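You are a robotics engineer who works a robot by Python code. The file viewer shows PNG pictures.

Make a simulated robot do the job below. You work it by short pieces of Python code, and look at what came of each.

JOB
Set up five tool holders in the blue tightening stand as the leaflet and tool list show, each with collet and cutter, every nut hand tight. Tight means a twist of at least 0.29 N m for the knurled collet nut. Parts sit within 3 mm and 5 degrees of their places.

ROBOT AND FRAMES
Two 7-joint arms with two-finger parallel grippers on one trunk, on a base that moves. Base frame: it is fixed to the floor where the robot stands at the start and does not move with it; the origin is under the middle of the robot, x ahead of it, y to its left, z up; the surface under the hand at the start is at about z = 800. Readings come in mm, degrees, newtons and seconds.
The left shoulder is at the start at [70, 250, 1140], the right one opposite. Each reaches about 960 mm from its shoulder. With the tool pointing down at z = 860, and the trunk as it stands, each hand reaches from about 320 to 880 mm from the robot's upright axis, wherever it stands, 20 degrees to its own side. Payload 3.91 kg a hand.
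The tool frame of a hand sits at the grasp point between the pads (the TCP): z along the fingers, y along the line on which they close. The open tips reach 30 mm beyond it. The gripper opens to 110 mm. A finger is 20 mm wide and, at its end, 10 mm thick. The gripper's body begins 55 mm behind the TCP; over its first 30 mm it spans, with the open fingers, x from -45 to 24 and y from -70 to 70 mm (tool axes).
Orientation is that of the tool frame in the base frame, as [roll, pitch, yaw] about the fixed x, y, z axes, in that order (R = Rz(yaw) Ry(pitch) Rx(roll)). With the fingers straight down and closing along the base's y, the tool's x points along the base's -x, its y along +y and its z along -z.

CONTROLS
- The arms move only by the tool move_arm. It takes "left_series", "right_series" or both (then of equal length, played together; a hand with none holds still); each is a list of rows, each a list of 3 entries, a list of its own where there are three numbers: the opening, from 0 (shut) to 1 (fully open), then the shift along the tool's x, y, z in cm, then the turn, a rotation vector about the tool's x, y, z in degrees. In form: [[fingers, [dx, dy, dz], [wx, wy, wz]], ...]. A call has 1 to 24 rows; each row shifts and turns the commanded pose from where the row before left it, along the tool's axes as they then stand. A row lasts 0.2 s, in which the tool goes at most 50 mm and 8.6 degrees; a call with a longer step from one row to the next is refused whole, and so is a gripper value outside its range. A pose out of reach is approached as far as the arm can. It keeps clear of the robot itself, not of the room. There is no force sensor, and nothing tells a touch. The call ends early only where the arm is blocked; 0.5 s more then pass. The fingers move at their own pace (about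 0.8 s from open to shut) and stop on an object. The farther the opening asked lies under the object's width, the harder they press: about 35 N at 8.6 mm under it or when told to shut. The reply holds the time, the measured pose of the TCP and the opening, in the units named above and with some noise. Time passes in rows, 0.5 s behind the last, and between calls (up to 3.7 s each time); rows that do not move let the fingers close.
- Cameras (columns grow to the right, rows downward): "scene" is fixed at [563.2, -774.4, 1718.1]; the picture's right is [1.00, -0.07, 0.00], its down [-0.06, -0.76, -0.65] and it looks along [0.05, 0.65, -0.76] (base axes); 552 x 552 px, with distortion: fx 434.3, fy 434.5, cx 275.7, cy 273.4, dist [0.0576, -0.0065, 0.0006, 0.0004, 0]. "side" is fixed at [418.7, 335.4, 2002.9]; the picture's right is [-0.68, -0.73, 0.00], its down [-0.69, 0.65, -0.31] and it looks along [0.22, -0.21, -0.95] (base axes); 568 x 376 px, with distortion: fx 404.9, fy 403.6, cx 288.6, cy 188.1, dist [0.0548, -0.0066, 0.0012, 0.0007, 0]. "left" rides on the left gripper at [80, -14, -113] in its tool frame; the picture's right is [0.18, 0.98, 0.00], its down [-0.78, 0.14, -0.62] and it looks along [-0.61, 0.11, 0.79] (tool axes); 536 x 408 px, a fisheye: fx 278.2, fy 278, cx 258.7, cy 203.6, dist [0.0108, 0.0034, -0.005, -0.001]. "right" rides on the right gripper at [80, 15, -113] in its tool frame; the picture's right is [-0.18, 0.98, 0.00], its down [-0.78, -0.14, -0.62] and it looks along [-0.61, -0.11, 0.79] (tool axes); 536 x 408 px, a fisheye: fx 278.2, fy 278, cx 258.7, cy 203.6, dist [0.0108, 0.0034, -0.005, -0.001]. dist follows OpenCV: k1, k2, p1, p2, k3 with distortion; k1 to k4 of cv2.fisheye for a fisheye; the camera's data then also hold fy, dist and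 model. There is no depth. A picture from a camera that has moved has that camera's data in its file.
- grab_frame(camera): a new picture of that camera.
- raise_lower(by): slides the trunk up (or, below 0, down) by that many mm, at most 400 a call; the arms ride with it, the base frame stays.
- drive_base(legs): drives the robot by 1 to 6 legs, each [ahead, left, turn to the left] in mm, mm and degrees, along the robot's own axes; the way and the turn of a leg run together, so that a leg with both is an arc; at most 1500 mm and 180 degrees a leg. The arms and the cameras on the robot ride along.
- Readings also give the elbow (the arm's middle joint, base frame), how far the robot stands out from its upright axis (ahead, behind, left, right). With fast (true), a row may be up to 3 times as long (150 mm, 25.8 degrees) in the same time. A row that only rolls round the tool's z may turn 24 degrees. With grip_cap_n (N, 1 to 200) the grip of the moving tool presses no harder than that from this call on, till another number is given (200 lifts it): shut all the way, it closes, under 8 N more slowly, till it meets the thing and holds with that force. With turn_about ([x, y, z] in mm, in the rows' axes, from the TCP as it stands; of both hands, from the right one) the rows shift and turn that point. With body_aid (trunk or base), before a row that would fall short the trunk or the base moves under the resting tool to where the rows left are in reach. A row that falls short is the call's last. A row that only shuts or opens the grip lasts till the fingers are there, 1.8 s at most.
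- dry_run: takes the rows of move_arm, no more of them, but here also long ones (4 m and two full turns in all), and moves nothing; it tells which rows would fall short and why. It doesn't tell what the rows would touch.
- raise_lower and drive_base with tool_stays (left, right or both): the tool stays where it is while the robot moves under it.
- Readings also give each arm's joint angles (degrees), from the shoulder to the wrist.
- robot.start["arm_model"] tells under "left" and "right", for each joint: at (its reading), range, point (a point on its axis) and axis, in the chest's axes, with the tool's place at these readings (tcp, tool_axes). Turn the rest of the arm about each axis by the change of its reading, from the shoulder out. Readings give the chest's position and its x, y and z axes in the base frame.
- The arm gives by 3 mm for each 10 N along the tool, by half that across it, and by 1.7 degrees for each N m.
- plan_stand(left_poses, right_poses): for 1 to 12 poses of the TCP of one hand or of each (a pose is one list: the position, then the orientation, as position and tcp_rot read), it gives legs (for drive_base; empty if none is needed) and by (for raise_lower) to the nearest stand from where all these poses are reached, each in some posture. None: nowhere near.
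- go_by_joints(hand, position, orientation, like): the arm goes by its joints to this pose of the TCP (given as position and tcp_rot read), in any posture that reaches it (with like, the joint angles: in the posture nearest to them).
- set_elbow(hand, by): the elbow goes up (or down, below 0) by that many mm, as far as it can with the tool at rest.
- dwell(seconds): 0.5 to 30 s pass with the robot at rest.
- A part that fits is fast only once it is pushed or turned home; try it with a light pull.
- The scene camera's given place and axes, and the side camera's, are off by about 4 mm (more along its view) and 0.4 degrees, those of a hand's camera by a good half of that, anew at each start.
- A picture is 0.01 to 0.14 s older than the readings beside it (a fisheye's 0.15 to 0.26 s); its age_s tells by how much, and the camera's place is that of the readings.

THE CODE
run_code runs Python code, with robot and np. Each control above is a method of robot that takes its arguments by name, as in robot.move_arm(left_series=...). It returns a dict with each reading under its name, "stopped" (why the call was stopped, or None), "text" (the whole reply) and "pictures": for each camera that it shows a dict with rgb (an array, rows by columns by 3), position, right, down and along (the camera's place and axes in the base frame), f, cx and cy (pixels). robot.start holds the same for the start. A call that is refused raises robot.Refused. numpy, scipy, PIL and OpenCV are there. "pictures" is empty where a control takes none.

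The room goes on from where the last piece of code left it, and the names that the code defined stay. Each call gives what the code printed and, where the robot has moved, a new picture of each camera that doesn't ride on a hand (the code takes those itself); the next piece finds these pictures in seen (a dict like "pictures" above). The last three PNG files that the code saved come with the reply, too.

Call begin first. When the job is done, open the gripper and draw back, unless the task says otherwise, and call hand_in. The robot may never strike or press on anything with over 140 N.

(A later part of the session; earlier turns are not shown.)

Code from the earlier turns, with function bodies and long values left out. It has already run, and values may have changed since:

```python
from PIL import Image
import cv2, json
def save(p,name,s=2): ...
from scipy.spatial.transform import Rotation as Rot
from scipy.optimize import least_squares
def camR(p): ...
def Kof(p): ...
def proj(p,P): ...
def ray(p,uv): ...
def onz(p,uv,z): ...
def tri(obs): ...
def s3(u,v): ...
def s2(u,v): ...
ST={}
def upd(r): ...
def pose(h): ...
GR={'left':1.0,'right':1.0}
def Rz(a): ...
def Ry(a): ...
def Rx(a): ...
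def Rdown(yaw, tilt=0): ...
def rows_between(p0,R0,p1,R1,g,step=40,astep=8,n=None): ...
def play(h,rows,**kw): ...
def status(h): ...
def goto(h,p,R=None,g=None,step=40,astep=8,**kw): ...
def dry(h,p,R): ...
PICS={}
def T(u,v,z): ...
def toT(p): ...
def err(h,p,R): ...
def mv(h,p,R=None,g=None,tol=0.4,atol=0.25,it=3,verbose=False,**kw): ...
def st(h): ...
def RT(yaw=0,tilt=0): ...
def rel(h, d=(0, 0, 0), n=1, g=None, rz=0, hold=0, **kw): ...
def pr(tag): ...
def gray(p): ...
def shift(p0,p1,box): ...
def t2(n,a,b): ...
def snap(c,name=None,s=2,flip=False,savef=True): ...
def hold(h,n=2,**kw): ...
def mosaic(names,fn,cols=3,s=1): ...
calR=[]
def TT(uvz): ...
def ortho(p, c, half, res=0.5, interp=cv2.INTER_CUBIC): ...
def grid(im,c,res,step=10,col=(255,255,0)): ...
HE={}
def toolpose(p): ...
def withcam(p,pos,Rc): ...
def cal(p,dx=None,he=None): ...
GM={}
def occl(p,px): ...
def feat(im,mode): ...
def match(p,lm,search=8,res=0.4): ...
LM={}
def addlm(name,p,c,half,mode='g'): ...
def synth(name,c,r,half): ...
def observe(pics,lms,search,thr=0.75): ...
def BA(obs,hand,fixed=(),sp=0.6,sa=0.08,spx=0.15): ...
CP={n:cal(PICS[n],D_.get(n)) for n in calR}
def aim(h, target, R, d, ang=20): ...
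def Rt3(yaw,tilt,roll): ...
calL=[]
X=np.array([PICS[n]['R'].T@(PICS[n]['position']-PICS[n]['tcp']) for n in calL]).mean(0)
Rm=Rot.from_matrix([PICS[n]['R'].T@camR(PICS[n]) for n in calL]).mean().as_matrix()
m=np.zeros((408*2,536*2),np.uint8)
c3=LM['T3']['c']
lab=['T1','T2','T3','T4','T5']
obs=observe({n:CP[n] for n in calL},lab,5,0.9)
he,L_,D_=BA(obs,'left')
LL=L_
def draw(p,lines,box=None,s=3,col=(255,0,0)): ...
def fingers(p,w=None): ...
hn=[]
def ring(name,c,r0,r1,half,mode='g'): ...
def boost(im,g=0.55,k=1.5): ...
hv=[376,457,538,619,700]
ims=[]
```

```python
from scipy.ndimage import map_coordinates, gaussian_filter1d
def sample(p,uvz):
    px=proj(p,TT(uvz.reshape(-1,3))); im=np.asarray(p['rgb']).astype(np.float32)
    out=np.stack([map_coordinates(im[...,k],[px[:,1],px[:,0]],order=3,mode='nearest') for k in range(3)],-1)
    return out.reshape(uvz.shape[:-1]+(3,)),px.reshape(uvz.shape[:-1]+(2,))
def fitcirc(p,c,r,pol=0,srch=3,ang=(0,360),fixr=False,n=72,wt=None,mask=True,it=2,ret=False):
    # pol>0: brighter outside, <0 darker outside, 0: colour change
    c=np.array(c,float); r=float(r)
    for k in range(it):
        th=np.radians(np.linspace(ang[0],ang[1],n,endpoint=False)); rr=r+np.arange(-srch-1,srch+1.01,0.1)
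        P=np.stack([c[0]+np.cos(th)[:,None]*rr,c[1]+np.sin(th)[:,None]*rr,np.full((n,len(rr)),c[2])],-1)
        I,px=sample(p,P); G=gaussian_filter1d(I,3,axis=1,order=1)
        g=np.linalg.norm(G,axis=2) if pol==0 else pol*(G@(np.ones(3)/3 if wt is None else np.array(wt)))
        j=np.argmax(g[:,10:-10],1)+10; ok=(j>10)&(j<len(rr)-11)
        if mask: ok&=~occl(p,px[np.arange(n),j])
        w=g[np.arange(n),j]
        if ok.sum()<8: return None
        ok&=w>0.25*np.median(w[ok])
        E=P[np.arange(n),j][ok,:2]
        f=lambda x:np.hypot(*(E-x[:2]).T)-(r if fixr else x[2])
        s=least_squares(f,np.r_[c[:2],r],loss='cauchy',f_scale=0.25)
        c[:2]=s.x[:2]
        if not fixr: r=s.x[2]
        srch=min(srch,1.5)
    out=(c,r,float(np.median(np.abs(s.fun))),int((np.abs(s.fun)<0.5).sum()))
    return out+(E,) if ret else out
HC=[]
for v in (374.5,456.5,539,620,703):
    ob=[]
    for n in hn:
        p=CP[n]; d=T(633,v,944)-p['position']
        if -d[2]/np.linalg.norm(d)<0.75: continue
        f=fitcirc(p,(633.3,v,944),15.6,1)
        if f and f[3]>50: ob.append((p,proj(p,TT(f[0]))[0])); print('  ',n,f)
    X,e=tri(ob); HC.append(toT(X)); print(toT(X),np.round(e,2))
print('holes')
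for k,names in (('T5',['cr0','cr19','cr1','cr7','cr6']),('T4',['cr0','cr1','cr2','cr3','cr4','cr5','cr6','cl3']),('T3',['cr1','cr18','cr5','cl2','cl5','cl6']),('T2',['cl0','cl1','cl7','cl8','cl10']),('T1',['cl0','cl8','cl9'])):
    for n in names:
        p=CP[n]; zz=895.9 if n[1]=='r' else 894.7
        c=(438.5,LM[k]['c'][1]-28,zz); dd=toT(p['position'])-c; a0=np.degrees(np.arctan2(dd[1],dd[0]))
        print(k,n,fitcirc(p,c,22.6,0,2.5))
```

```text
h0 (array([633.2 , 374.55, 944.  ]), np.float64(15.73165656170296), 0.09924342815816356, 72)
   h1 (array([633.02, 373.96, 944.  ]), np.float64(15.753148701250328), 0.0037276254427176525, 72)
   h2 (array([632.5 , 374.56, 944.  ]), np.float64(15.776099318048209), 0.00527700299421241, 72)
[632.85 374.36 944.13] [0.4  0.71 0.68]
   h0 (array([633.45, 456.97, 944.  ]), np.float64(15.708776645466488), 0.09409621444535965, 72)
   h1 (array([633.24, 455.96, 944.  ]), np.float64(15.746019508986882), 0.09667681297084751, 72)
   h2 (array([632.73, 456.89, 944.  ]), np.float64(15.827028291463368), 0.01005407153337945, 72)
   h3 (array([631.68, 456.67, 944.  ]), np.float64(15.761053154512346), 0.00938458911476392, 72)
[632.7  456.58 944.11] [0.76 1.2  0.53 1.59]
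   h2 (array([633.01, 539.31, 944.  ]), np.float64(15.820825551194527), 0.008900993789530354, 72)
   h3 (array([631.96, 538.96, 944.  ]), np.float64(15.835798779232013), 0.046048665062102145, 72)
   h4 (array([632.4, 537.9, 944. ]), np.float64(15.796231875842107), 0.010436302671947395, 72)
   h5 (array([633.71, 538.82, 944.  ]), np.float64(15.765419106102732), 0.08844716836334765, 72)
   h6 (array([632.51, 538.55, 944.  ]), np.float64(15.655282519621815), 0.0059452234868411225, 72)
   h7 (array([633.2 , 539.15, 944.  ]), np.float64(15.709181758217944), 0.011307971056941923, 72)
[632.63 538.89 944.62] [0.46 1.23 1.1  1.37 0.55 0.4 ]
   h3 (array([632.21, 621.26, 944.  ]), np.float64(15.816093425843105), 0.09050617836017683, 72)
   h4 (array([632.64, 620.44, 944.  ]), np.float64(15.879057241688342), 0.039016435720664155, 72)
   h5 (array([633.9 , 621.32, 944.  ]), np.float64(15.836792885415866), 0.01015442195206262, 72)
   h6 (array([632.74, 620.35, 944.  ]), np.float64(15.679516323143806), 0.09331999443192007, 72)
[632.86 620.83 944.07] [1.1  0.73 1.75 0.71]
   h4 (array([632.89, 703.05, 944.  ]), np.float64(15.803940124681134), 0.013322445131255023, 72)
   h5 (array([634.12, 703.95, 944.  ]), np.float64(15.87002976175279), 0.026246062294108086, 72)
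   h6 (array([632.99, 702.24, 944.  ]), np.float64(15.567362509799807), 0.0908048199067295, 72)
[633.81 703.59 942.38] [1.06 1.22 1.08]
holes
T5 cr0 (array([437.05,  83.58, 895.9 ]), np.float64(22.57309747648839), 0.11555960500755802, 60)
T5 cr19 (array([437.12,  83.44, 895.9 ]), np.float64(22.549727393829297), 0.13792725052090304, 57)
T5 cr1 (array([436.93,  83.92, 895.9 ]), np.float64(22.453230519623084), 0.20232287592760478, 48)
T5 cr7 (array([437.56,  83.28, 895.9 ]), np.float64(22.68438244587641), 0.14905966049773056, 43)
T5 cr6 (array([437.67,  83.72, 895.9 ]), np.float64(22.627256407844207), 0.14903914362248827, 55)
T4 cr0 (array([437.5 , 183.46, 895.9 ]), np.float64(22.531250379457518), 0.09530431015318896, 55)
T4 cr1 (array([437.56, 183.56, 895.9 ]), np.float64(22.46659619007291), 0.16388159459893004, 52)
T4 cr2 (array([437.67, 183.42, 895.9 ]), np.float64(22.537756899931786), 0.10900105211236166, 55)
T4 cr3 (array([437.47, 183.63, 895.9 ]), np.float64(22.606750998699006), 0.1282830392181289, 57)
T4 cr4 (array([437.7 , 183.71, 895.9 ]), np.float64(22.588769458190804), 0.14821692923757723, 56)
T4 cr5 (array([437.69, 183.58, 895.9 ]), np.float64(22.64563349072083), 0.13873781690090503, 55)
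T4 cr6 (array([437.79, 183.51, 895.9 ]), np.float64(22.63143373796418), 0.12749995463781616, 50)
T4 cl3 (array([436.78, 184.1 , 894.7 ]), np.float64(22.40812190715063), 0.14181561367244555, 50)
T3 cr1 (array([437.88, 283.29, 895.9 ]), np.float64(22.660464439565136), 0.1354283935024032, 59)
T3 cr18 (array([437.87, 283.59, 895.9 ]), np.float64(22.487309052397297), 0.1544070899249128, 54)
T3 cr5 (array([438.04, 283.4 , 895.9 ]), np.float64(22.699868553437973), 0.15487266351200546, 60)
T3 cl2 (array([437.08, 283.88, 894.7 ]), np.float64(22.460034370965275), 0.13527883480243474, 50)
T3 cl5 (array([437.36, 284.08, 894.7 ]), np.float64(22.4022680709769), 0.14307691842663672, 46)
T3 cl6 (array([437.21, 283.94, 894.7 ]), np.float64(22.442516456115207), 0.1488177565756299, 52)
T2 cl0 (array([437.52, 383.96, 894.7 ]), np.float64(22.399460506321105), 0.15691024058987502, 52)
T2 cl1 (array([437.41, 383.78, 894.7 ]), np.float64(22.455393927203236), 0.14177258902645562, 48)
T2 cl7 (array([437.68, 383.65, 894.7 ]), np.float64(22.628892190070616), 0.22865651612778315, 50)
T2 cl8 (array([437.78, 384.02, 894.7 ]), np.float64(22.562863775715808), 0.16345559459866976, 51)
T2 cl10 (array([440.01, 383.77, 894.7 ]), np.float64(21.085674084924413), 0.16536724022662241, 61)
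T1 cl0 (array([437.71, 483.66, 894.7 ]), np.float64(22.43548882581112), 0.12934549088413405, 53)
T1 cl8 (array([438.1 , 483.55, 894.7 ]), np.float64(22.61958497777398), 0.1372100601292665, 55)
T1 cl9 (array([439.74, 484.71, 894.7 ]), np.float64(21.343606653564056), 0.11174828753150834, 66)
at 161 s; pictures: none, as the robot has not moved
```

```python
HP=[np.array(x) for x in[(632.8,374.4,944.2),(632.7,456.6,944.2),(632.6,538.9,944.2),(632.9,620.8,944.2),(633.2,703.1,944.2)]]
SL=[18.4,-40.2,53.6,-15.2,-69.8]
HOLE={1:(437.9,483.7),2:(437.6,383.8),3:(437.4,283.8),4:(437.1,183.9),5:(436.8,83.9)}
def circ(c,r,n=60):
    th=np.linspace(0,2*np.pi,n); return TT(np.c_[c[0]+r*np.cos(th),c[1]+r*np.sin(th),np.full(n,c[2])])
def odraw(im,c,res,pts,col=(255,0,0)):
    im=np.ascontiguousarray(im); H,W=im.shape[:2]; pts=np.array(pts,float)
    px=np.c_[W//2-(pts[:,1]-c[1])/res,H//2-(pts[:,0]-c[0])/res]
    cv2.polylines(im,[np.round(px*16).astype(np.int32)],False,col,1,cv2.LINE_AA,4); return im
def slotpts(c,a,w=8.3,r0=22,r1=33):
    d=np.array([np.cos(np.radians(a)),np.sin(np.radians(a))]); e=np.array([-d[1],d[0]])
    return [np.array(c[:2])+d*x+e*y for x,y in[(r1,w),(r0,w),(r0,-w),(r1,-w)]]
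ims=[]
for n,P,a in zip(['h1','h2','h3','h4','h5'],HP,SL):
    c=fitcirc(CP[n],P,15.7,1)[0].copy(); c[2]=908
    print(n,fitcirc(CP[n],c,31.5,1,2.5))
    im=boost(ortho(CP[n],c,40,0.16)[0])
    for s in(0,180): im=odraw(im,c,0.16,slotpts(c,a+s))
    im=odraw(im,c,0.16,toT(circ(c,31.5)),(0,255,0)); ims.append(im)
c=(437.6,383.8,902); im=ortho(CP['cl1'],c,40,0.16)[0]
for s in(0,180): im=odraw(im,c,0.16,slotpts(c,s,7,23,36))
ims.append(im)
mosaic(ims,'m.png',3)
```

```text
h1 (array([633.19, 373.81, 908.  ]), np.float64(31.494879192579848), 0.0835037094456208, 62)
h2 (array([632.93, 456.85, 908.  ]), np.float64(31.59836797420661), 0.08732551925222864, 61)
h3 (array([632.05, 538.87, 908.  ]), np.float64(31.552708677569875), 0.08091181996656438, 61)
h4 (array([632.72, 620.42, 908.  ]), np.float64(31.64214954397978), 0.0935049656837812, 63)
h5 (array([634.35, 704.07, 908.  ]), np.float64(31.71109083297201), 0.09653768258457873, 61)
at 161 s; pictures: m.png
```

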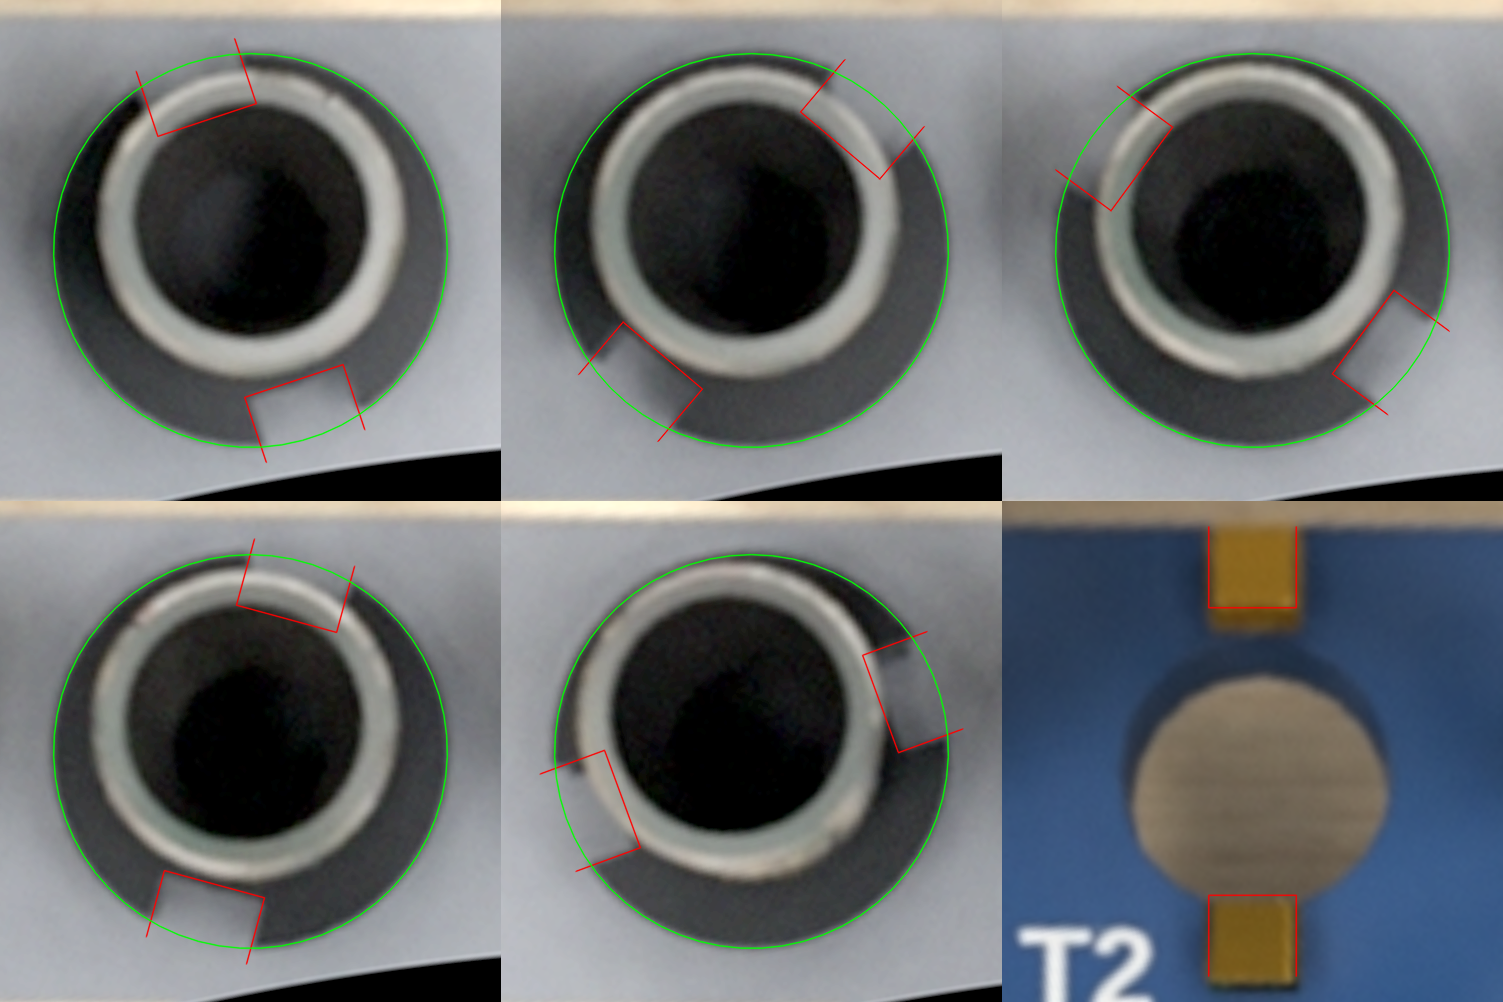

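```python
goto('right',T(480,-120,1020),RT(0))
def look(h,name=None):
    p=snap(h,name,savef=False); q=cal(p)
    if name: CP[name]=q
    return q
def step(h,d,Rw=None,n=1,hold_=2,g=None,R0=None):
    # relative step (table axes) and correction of orientation toward Rw
    if g is not None: GR[h]=g
    if R0 is None: R0=pose(h)[1]
    rows=rows_between(np.zeros(3),R0,T(*d),R0 if Rw is None else Rw,GR[h],n=n)+[[GR[h],[0,0,0],[0,0,0]]]*hold_
    return play(h,rows)
def aerr(q,Rw): return toT(Rot.from_matrix(Rw@q['R'].T).as_rotvec(degrees=True))
def servo(h,errfn,Rw,tol=0.5,ztol=1.0,atol=0.35,it=5,gain=0.85,verbose=True):
    for i in range(it+1):
        q=look(h); e=errfn(q); a=aerr(q,Rw)
        ok=np.hypot(*e[:2])<tol and abs(e[2])<ztol and np.abs(a).max()<atol
        if verbose and (ok or i in(0,it)): print('  servo',i,e,a)
        if ok or i==it: break
        if np.linalg.norm(e)>15: raise Exception(f'servo error large {e}')
        Rn=Rot.from_rotvec(T(*a)*0.7,degrees=True).as_matrix()@q['R']
        step(h,e*(gain if i else 1),Rn,R0=q['R'])
    return q,e
def over(c,r,pol,z,**kw):
    def f(q):
        o=fitcirc(q,c,r,pol,**kw)
        if o is None or o[3]<25: raise Exception(f'no circle {o}')
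        return np.r_[o[0][:2],z]-toT(q['tcp'])
    return f
def line(h,p,R=None,speed=10,hold_=2,g=None,**kw):
    r=goto(h,p,R,g,step=speed,**kw)
    if hold_: r=hold(h,hold_)
    return r
def near_holder(i,yaw=0):
    P=HP[i]
    goto('left',T(P[0],P[1],1010),RT(yaw),g=0.56); line('left',T(P[0],P[1],985),RT(yaw))
    servo('left',over(P,15.7,1,985),RT(yaw),tol=0.8,ztol=2)
    step('left',(0,0,-38),n=4)
    q,e=servo('left',over(P,15.7,1,946.5),RT(yaw),tol=0.6)
    return q
goto('left',T(560,420,1030),RT(0))
q=near_holder(0); st('left')
Image.fromarray(draw(q,[circ(HP[0],15.7),circ(HP[0],20)]+fingers(q),(100,60,420,280),4)).save('m.png')
```

```text
servo 0 [ 0.8  -0.44 -1.25] [-0.09  0.28 -0.07]
  servo 1 [ 0.02 -0.32 -0.65] [-0.13  0.27 -0.09]
  servo 0 [-1.87 -1.92  0.51] [-0.16  0.26 -0.13]
  servo 1 [-0.38 -0.18 -0.8 ] [ 0.15 -0.1   0.29]
left uvz [633.14 373.93 947.4 ] rv [-0.1  0.1 -0.3] w 61.4 q [  98.8   27.  -102.4   86.7  -81.6   81.9 -122.3] t 170.2
at 170 s; pictures: scene, side, m.png
```

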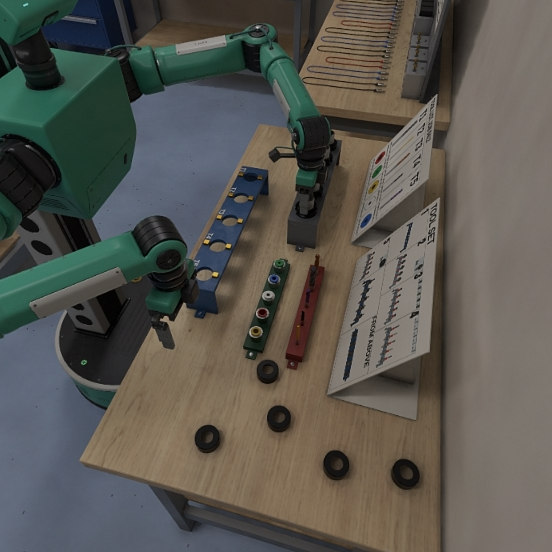

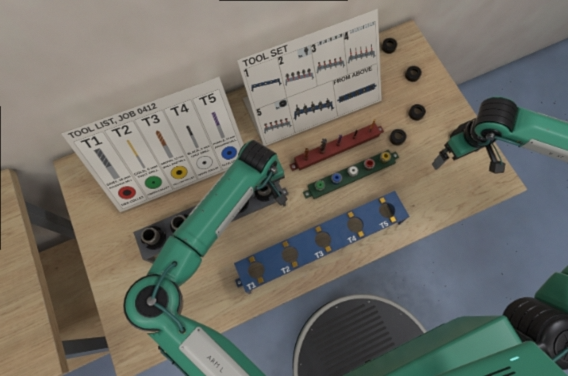

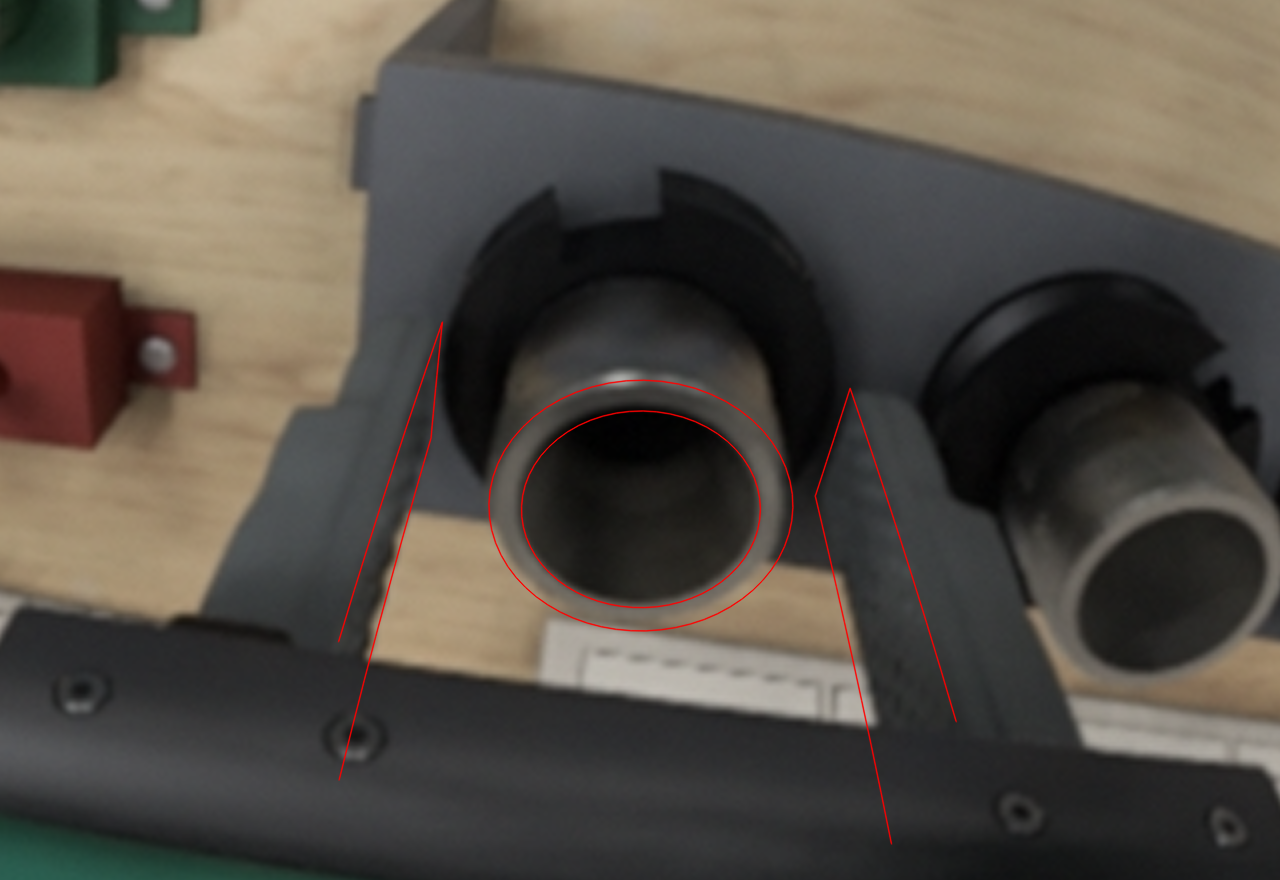

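```python
def inhand(p):
    he=HE[p['hand']]; R0=RT(0); q=withcam(p,R0@he['t'],R0@he['R']); q['tcp']=np.zeros(3); q['R']=R0; return q
def grip(h,g,n=1,**kw):
    GR[h]=g; return play(h,[[g,[0,0,0],[0,0,0]]]*n,**kw)
def zoom(q,lines=(),box=(130,60,390,260),s=3): return draw(q,list(lines),box,s)
q0=look('left'); f0=fitcirc(inhand(q0),(0,0,-3),15.7,1); print(f0)
grip('left',0,2); hold('left',2); st('left')
q1=look('left'); f1=fitcirc(inhand(q1),(0,0,-3),15.7,1); print(f1)
step('left',(0,0,15),n=3); st('left')
q2=look('left'); f2=fitcirc(inhand(q2),(0,0,-3),15.7,1); print(f2)
mosaic([zoom(q1),zoom(q2)],'m.png',2)
```

```text
(array([-0.44, -0.2 , -3.  ]), np.float64(15.744465117894247), 0.08790884687811129, 72)
left uvz [633.07 373.8  947.5 ] rv [ 0.   0.2 -0.3] w 39.5 q [  98.8   26.9 -102.4   86.7  -81.6   82.  -122.3] t 171.7
(array([-0.24,  0.16, -3.  ]), np.float64(15.758387496423472), 0.06607738776433258, 69)
left uvz [633.29 374.41 964.3 ] rv [-0.6  0.3 -0.4] w 39.5 q [  99.8   27.3 -101.5   86.8  -80.7   83.1 -122.5] t 172.8
(array([-0.4 ,  0.12, -3.  ]), np.float64(15.710547440252219), 0.09521929981348531, 68)
at 173 s; pictures: scene, side, m.png
```

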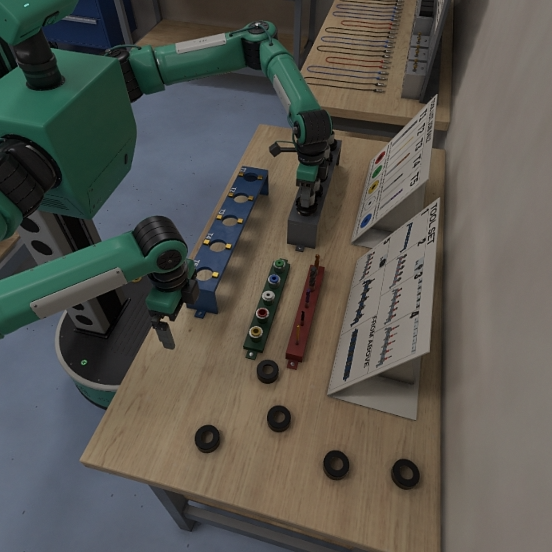

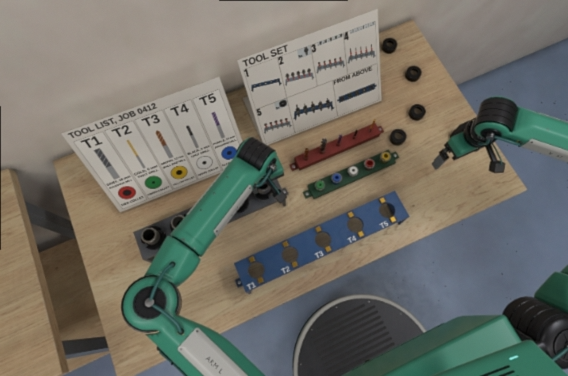

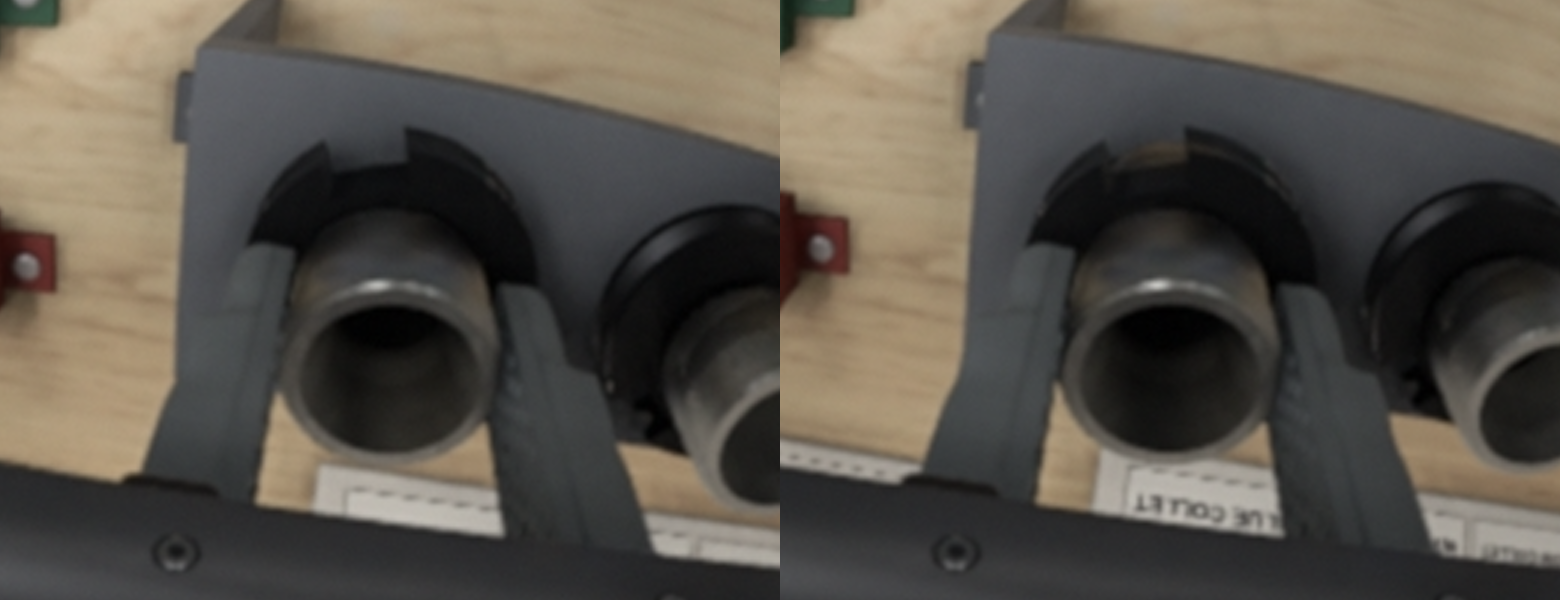

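```python
line('left',T(632.8,374.4,1090),RT(0),speed=20); st('left')
YA=-SL[0]+0.3-0.16
print(dry('left',T(*HOLE[5],1080),RT(YA)))
line('left',T(*HOLE[5],1080),RT(YA),speed=25,astep=5); st('left')
q=look('left'); qi=inhand(q); print(fitcirc(qi,(0,0,-3),15.7,1))
c=(-0.3,0.1,-39); im=boost(ortho(qi,c,45,0.16)[0])
for s in(0,180): im=odraw(im,c,0.16,slotpts(c,SL[0]+0.3+s))
im=odraw(im,c,0.16,toT(circ(c,31.5)),(0,255,0))
Image.fromarray(im).save('m2.png')
Image.fromarray(zoom(q,[circ((*HOLE[5],895),22.5)],(0,0,536,260))).save('m.png')
```

```text
left uvz [ 634.49  375.55 1089.1 ] rv [ 0.4 -0.2  0.1] w 39.5 q [ 109.2   26.2  -97.3   83.2  -73.8   93.3 -123.8] t 175.1
every row is in reach
left uvz [ 433.88   80.56 1081.6 ] rv [  0.05   0.3  -18.1 ] w 39.2 q [ 110.5   -5.4  -90.7   88.   -69.5   88.  -105.5] t 179.3
(array([-1.17, -0.02, -3.  ]), np.float64(15.556489227531426), 0.08663570250163755, 70)
at 179 s; pictures: scene, side, m2.png, m.png
```

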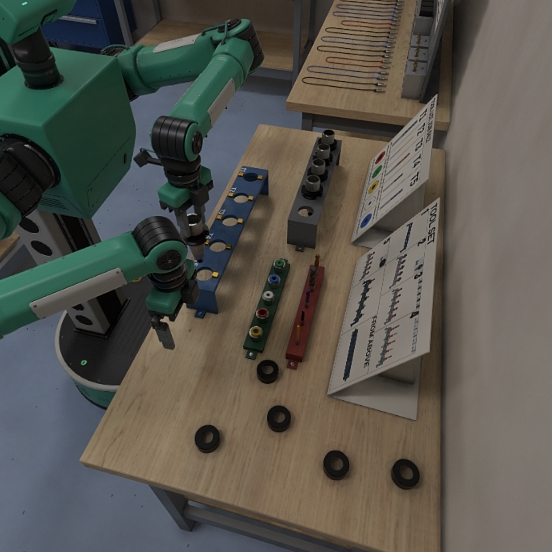

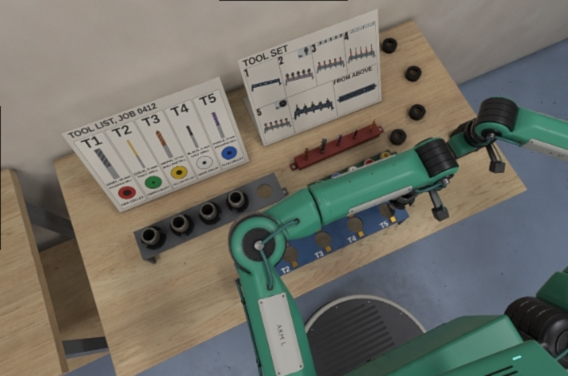

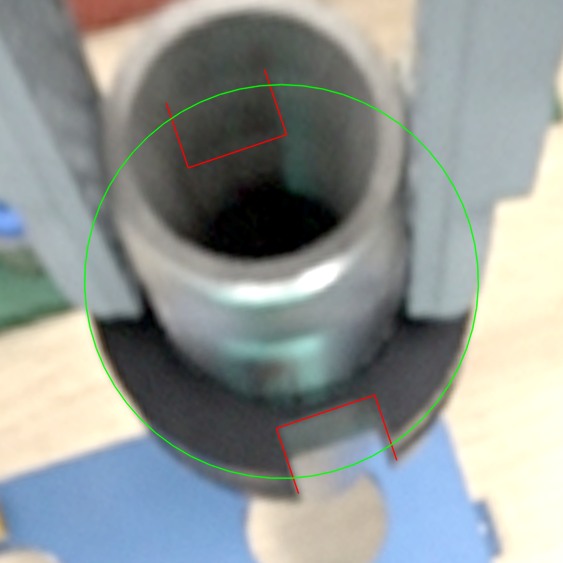

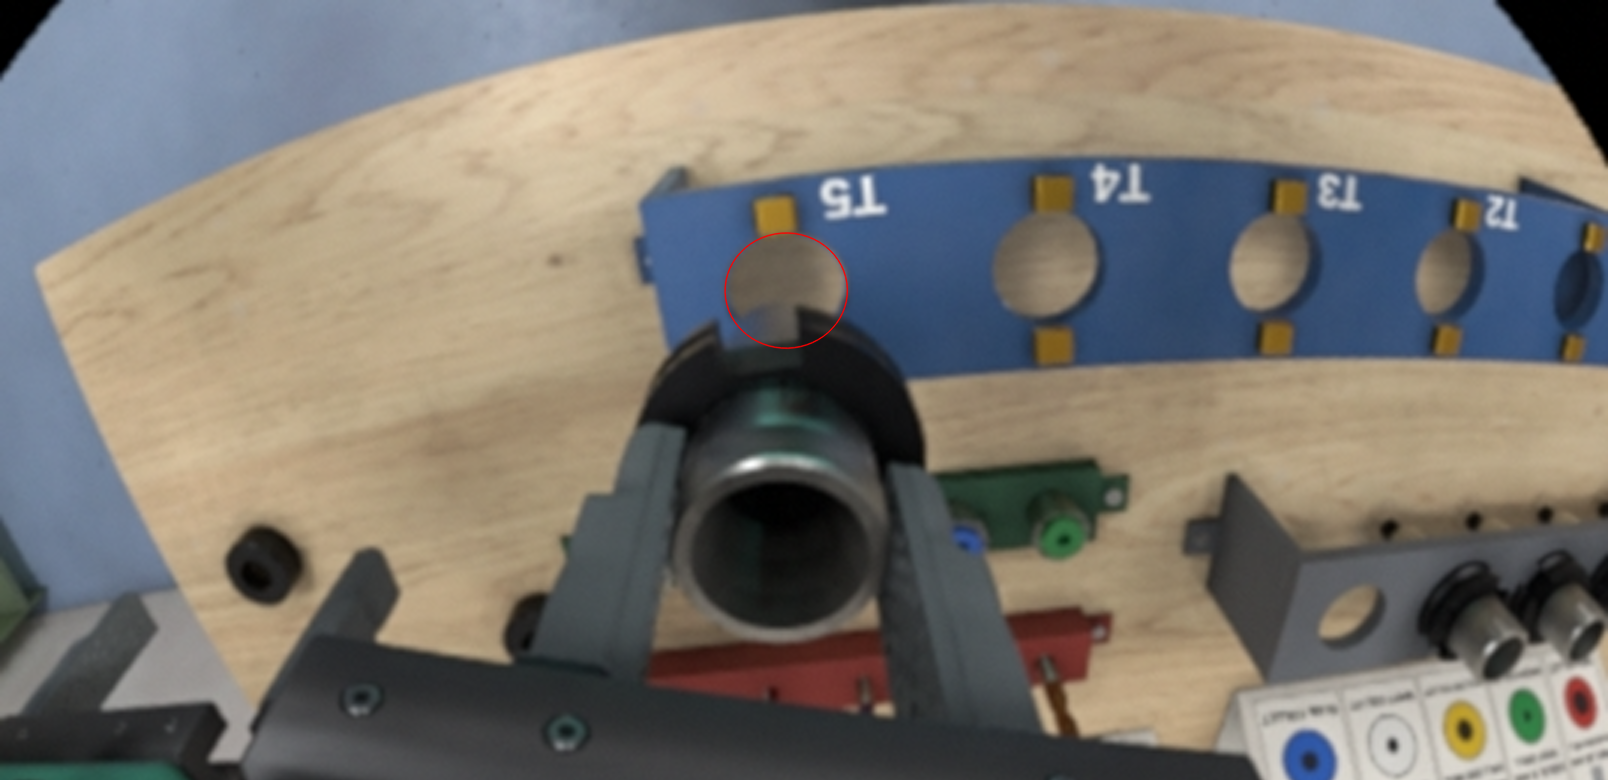

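```python
ZS=895.2
for k,c in (('T5',(405.2,112.7)),('T4',(405.3,212.6)),('T3',(405.4,312.9)),('T2',(405.55,412.7)),('T1',(405.9,512.5))): LM[k]['c']=np.array([*c,ZS])
HOLE={5:(436.95,83.9),4:(437.2,183.85),3:(437.5,283.75),2:(437.8,383.7),1:(438.1,483.6)}
LAB=['T1','T2','T3','T4','T5']
GM0={k:v.copy() for k,v in GM.items()}
# mask only the body, the fingers move
for hh,poly,s in (('left',[(150,405),(860,500),(1072,816),(0,816)],2),('right',[(235,765),(1335,638),(1400,700),(1608,1224),(0,1224)],3)):
    m=np.zeros((408*s,536*s),np.uint8); cv2.fillPoly(m,[np.array(poly)],1); GM[hh]=m[::s,::s]
def refine(q,lms=LAB,search=5,sp=0.9,sa=0.07,thr=0.93):
    ob=observe({'x':q},lms,search,thr)
    if not ob: q['nobs']=0; return q
    P=TT([LM[o[1]]['c'] for o in ob]); px=np.array([o[2] for o in ob])
    f=lambda x:np.r_[((proj(cal(q,x),P)-px)/0.15).ravel(),x[:3]/sp,x[3:]/sa]
    s=least_squares(f,np.zeros(6),loss='soft_l1',f_scale=2)
    o=cal(q,s.x); o['nobs']=len(ob); o['dx']=s.x; return o
def at_stand(target):
    def f(q):
        o=refine(q)
        if o['nobs']==0: raise Exception('no labels')
        return np.array(target)-toT(o['tcp'])
    return f
def heldring(q,r=15.75,z=-3):
    qi=inhand(q); c=np.array([0,0,z],float)
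    o=fitcirc(qi,c,r,1); cam=toT(qi['position'])
    return cam+(o[0]-cam)*r/o[1]
print(heldring(q))
Rw=RT(YA)
servo('left',at_stand((*HOLE[5],1070)),Rw,tol=1.2,ztol=3,it=2)
step('left',(0,0,-70),n=7,hold_=1)
q,e=servo('left',at_stand((*HOLE[5],1000)),Rw,tol=1.0,ztol=3,it=2)
step('left',(0,0,-36),n=4,hold_=1)
q,e=servo('left',at_stand((*HOLE[5],964)),Rw,tol=0.6,ztol=2,it=3)
print(heldring(q)); st('left')
Image.fromarray(zoom(q,[],(130,20,390,260),4)).save('m.png')
```

```text
[-0.2   0.16 -4.46]
  servo 0 [  3.16   2.96 -10.89] [-0.03 -0.33 -0.13]
  servo 2 [ 0.19 -0.08  0.14] [ 0.18  0.12 -0.09]
  servo 0 [0.89 0.25 1.03] [ 0.25  0.14 -0.05]
  servo 0 [-0.34  0.57  0.25] [ 0.25  0.1  -0.06]
  servo 1 [-0.05 -0.19  0.17] [ 0.25  0.1  -0.1 ]
[-0.15  0.16 -4.54]
left uvz [438.38  84.09 963.8 ] rv [ -0.23  -0.17 -18.2 ] w 39.2 q [ 102.7   -5.9  -99.4   91.6  -77.9   78.8 -103.1] t 184.5
at 185 s; pictures: scene, side, m.png
```

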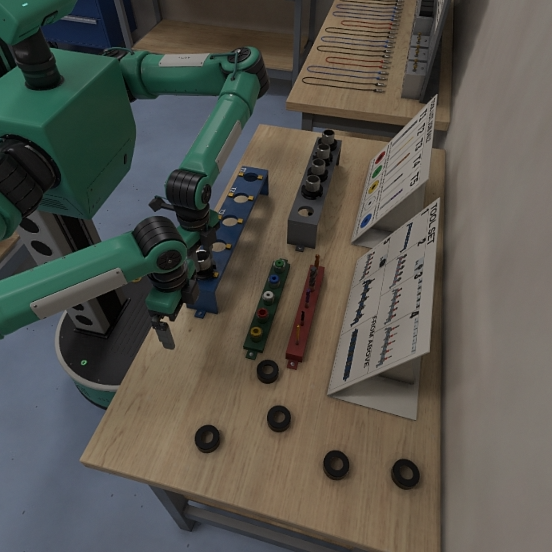

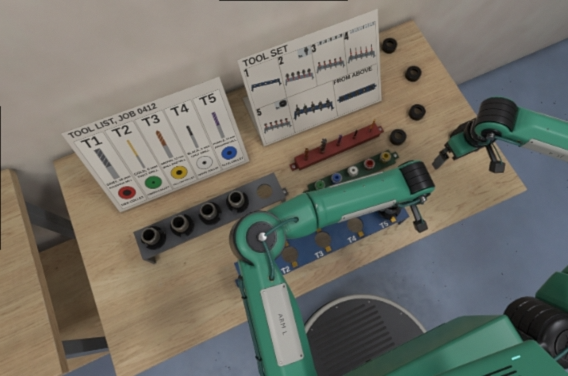

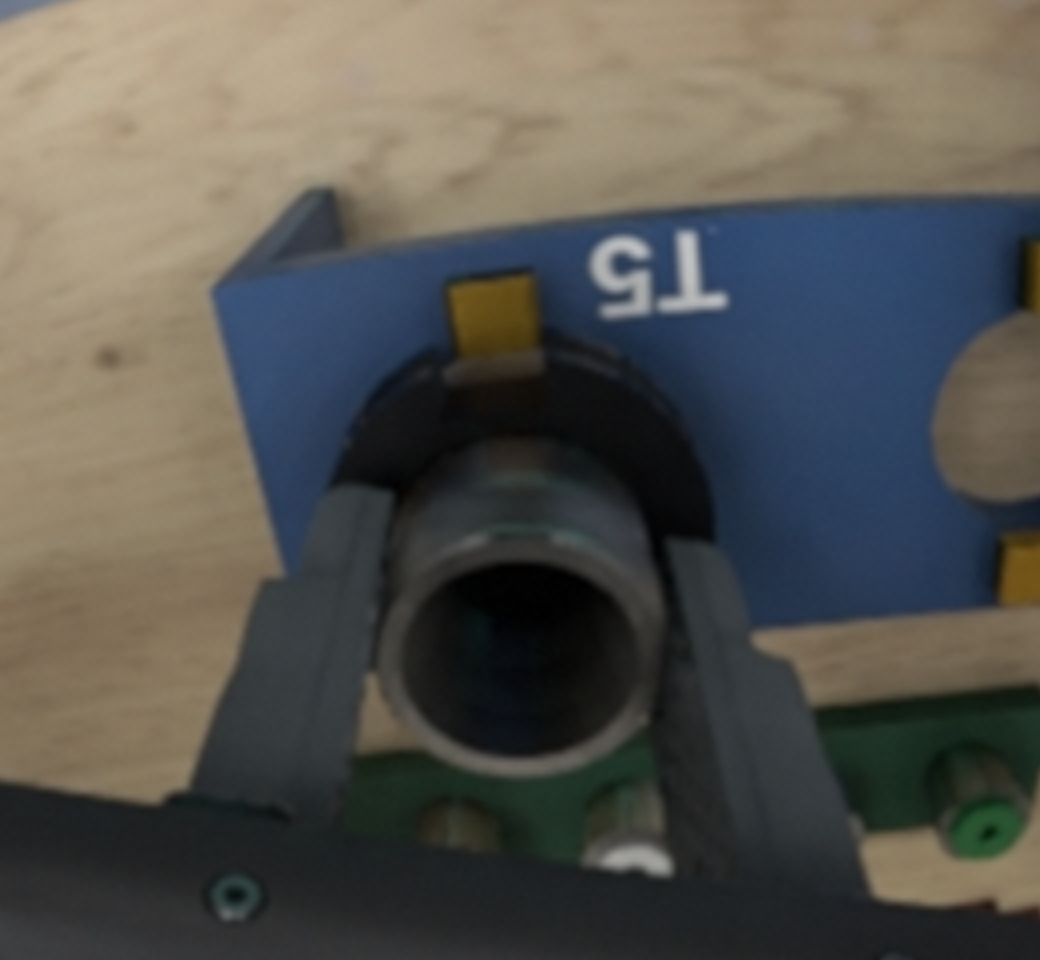

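```python
def nosez(h='left'):
    q=refine(look(h)); hr=heldring(q); t=toT(q['tcp']); return t,hr,t[2]+hr[2],q
for i in range(6):
    step('left',(0,0,-3),n=1,hold_=1); t,hr,z,q=nosez(); print(t,hr,round(z,2),aerr(q,Rw),q['nobs'])
    if i>0 and zp-z<1.0: break
    zp=z
Image.fromarray(zoom(q,[],(130,20,390,260),4)).save('m.png')
```

```text
[437.02  83.9  963.  ] [-0.18  0.15 -4.5 ] 958.5 [ 0.14  0.14 -0.1 ] 2
[436.79  84.38 958.93] [-0.13  0.16 -4.57] 954.37 [ 0.2   0.13 -0.08] 2
[437.1   83.4  956.92] [-0.18  0.15 -4.51] 952.41 [ 0.09  0.05 -0.11] 2
[437.92  83.85 954.73] [-0.07  0.18 -4.66] 950.08 [-0.02 -0.04  0.06] 2
[437.46  83.99 951.91] [-0.08  0.16 -4.7 ] 947.22 [0.15 0.1  0.06] 2
[437.52  83.87 949.4 ] [-0.05  0.14 -4.71] 944.7 [ 0.02 -0.1  -0.01] 2
at 188 s; pictures: scene, side, m.png
```

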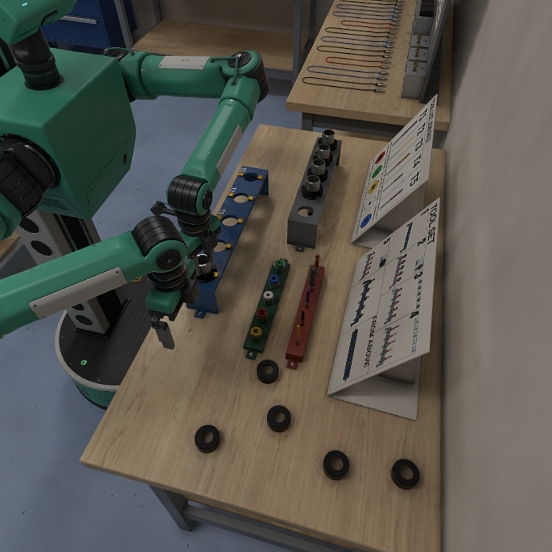

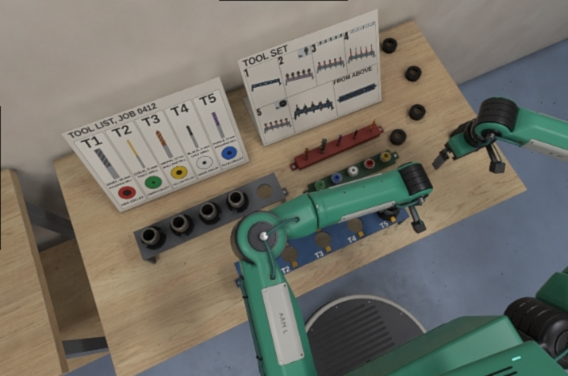

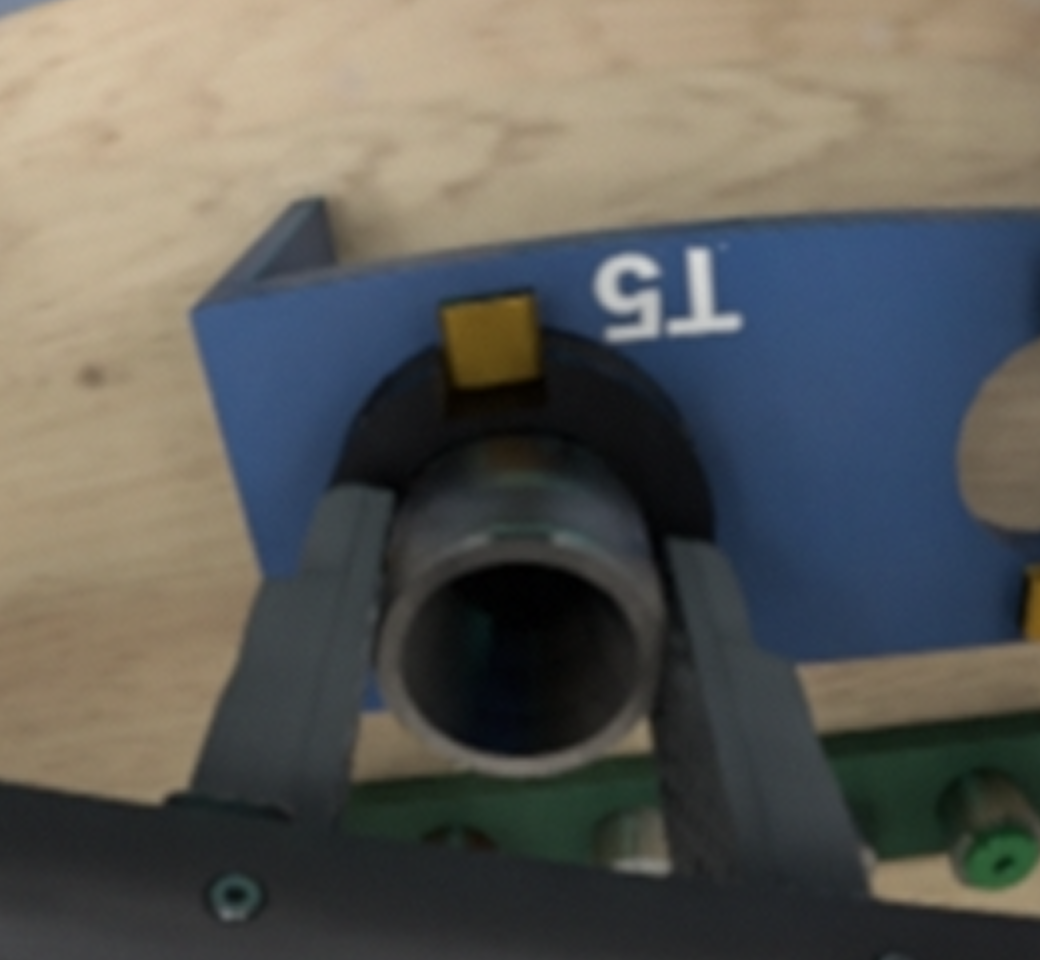

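```python
zp=z
for i in range(3):
    step('left',(0,0,-2.5),n=1,hold_=1); t,hr,z,q=nosez(); print(t,hr,round(z,2),aerr(q,Rw),q['nobs'],toT(pose('left')[0]))
    if i>0 and zp-z<0.8: break
    zp=z
```

```text
[437.26  83.86 949.68] [-0.01  0.17 -4.76] 944.92 [ 0.07  0.15 -0.08] 2 [438.    83.96 949.3 ]
[437.24  83.78 949.68] [ 0.09  0.19 -4.83] 944.85 [-0.    0.18 -0.1 ] 2 [438.03  83.87 949.3 ]
at 189 s; pictures: scene, side
```

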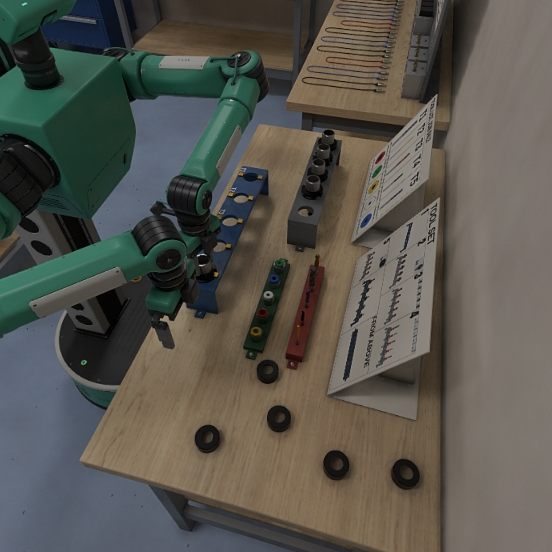

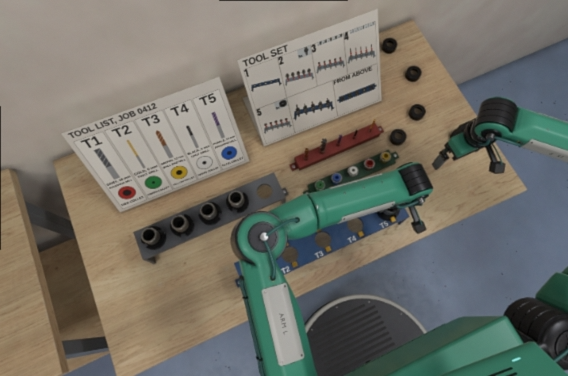

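```python
def release_holder():
    step('left',(0,0,4),hold_=0); grip('left',0.56); hold('left',1); st('left')
    step('left',(0,0,60),n=4,hold_=1)
    return refine(look('left'))
q=release_holder(); print(fitcirc(q,(*HOLE[5],944.8),15.75,1)); imA=zoom(q)
def fetch_holder(i,k):
    goto('left',T(560,HP[i][1],1030),RT(0))
    q=near_holder(i); yaw0=-aerr(q,RT(0))[2]
    grip('left',0,2); hold('left',1); print('w',ST['left_grip_width'],heldring(look('left')))
    step('left',(0,0,30),n=4,hold_=0); step('left',(0,0,120),n=6,hold_=0)
    ya=-SL[i]+yaw0-0.16; Rw=RT(ya)
    line('left',T(*HOLE[k],1095),Rw,speed=25,astep=6,hold_=0); line('left',T(*HOLE[k],1070),Rw,speed=15)
    q=look('left'); hr=heldring(q); print('held',hr)
    if abs(hr[2]+4)>3: raise Exception('slipped')
    servo('left',at_stand((*HOLE[k],1070)),Rw,tol=1.5,ztol=3,it=2)
    step('left',(0,0,-70),n=7,hold_=1)
    q,e=servo('left',at_stand((*HOLE[k],1000)),Rw,tol=1.0,ztol=3,it=2)
    step('left',(0,0,-36),n=4,hold_=1)
    q,e=servo('left',at_stand((*HOLE[k],964)),Rw,tol=0.6,ztol=2,it=3)
    print(heldring(q)); st('left'); return q,Rw
q,Rw=fetch_holder(1,4)
mosaic([imA,zoom(q)],'m.png',2)
```

```text
left uvz [436.8   84.72 943.  ] rv [  0.08  -0.12 -18.2 ] w 61.4 q [ 101.2   -6.3 -100.8   91.4  -79.3   77.8 -103. ] t 190.1
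(array([437.49,  83.86, 944.8 ]), np.float64(15.65714353449722), 0.09498367694369136, 72)
  servo 0 [-1.36  0.19  1.93] [-0.35  0.26  0.08]
  servo 2 [-0.69  0.08  0.09] [-0.04 -0.13  0.09]
  servo 0 [-0.35  0.61 -2.15] [-0.07 -0.14  0.14]
  servo 1 [-0.52  0.1   0.74] [-0.07 -0.12  0.12]
w 39.2 [-1.02  0.19 -1.36]
held [-1.08  0.13 -2.18]
  servo 0 [-0.01 -1.61 -2.08] [-0.08  0.1  -0.15]
  servo 1 [0.71 0.45 1.45] [-0.04  0.08 -0.2 ]
  servo 0 [-1.22  1.82 -4.57] [-0.01  0.08 -0.17]
  servo 2 [ 0.39 -0.13  0.67] [ 0.02 -0.02  0.16]
  servo 0 [-0.07  0.13 -4.11] [ 0.02 -0.03  0.2 ]
  servo 3 [ 0.31 -0.2  -0.83] [ 0.03  0.08 -0.29]
[-1.1   0.14 -2.15]
left uvz [437.19 183.98 964.7 ] rv [-0.06 -0.13 40.2 ] w 39.1 q [ 110.4    6.4 -107.3  105.9  -73.9   70.8  -46.4] t 216.1
at 216 s; pictures: scene, side, m.png
```

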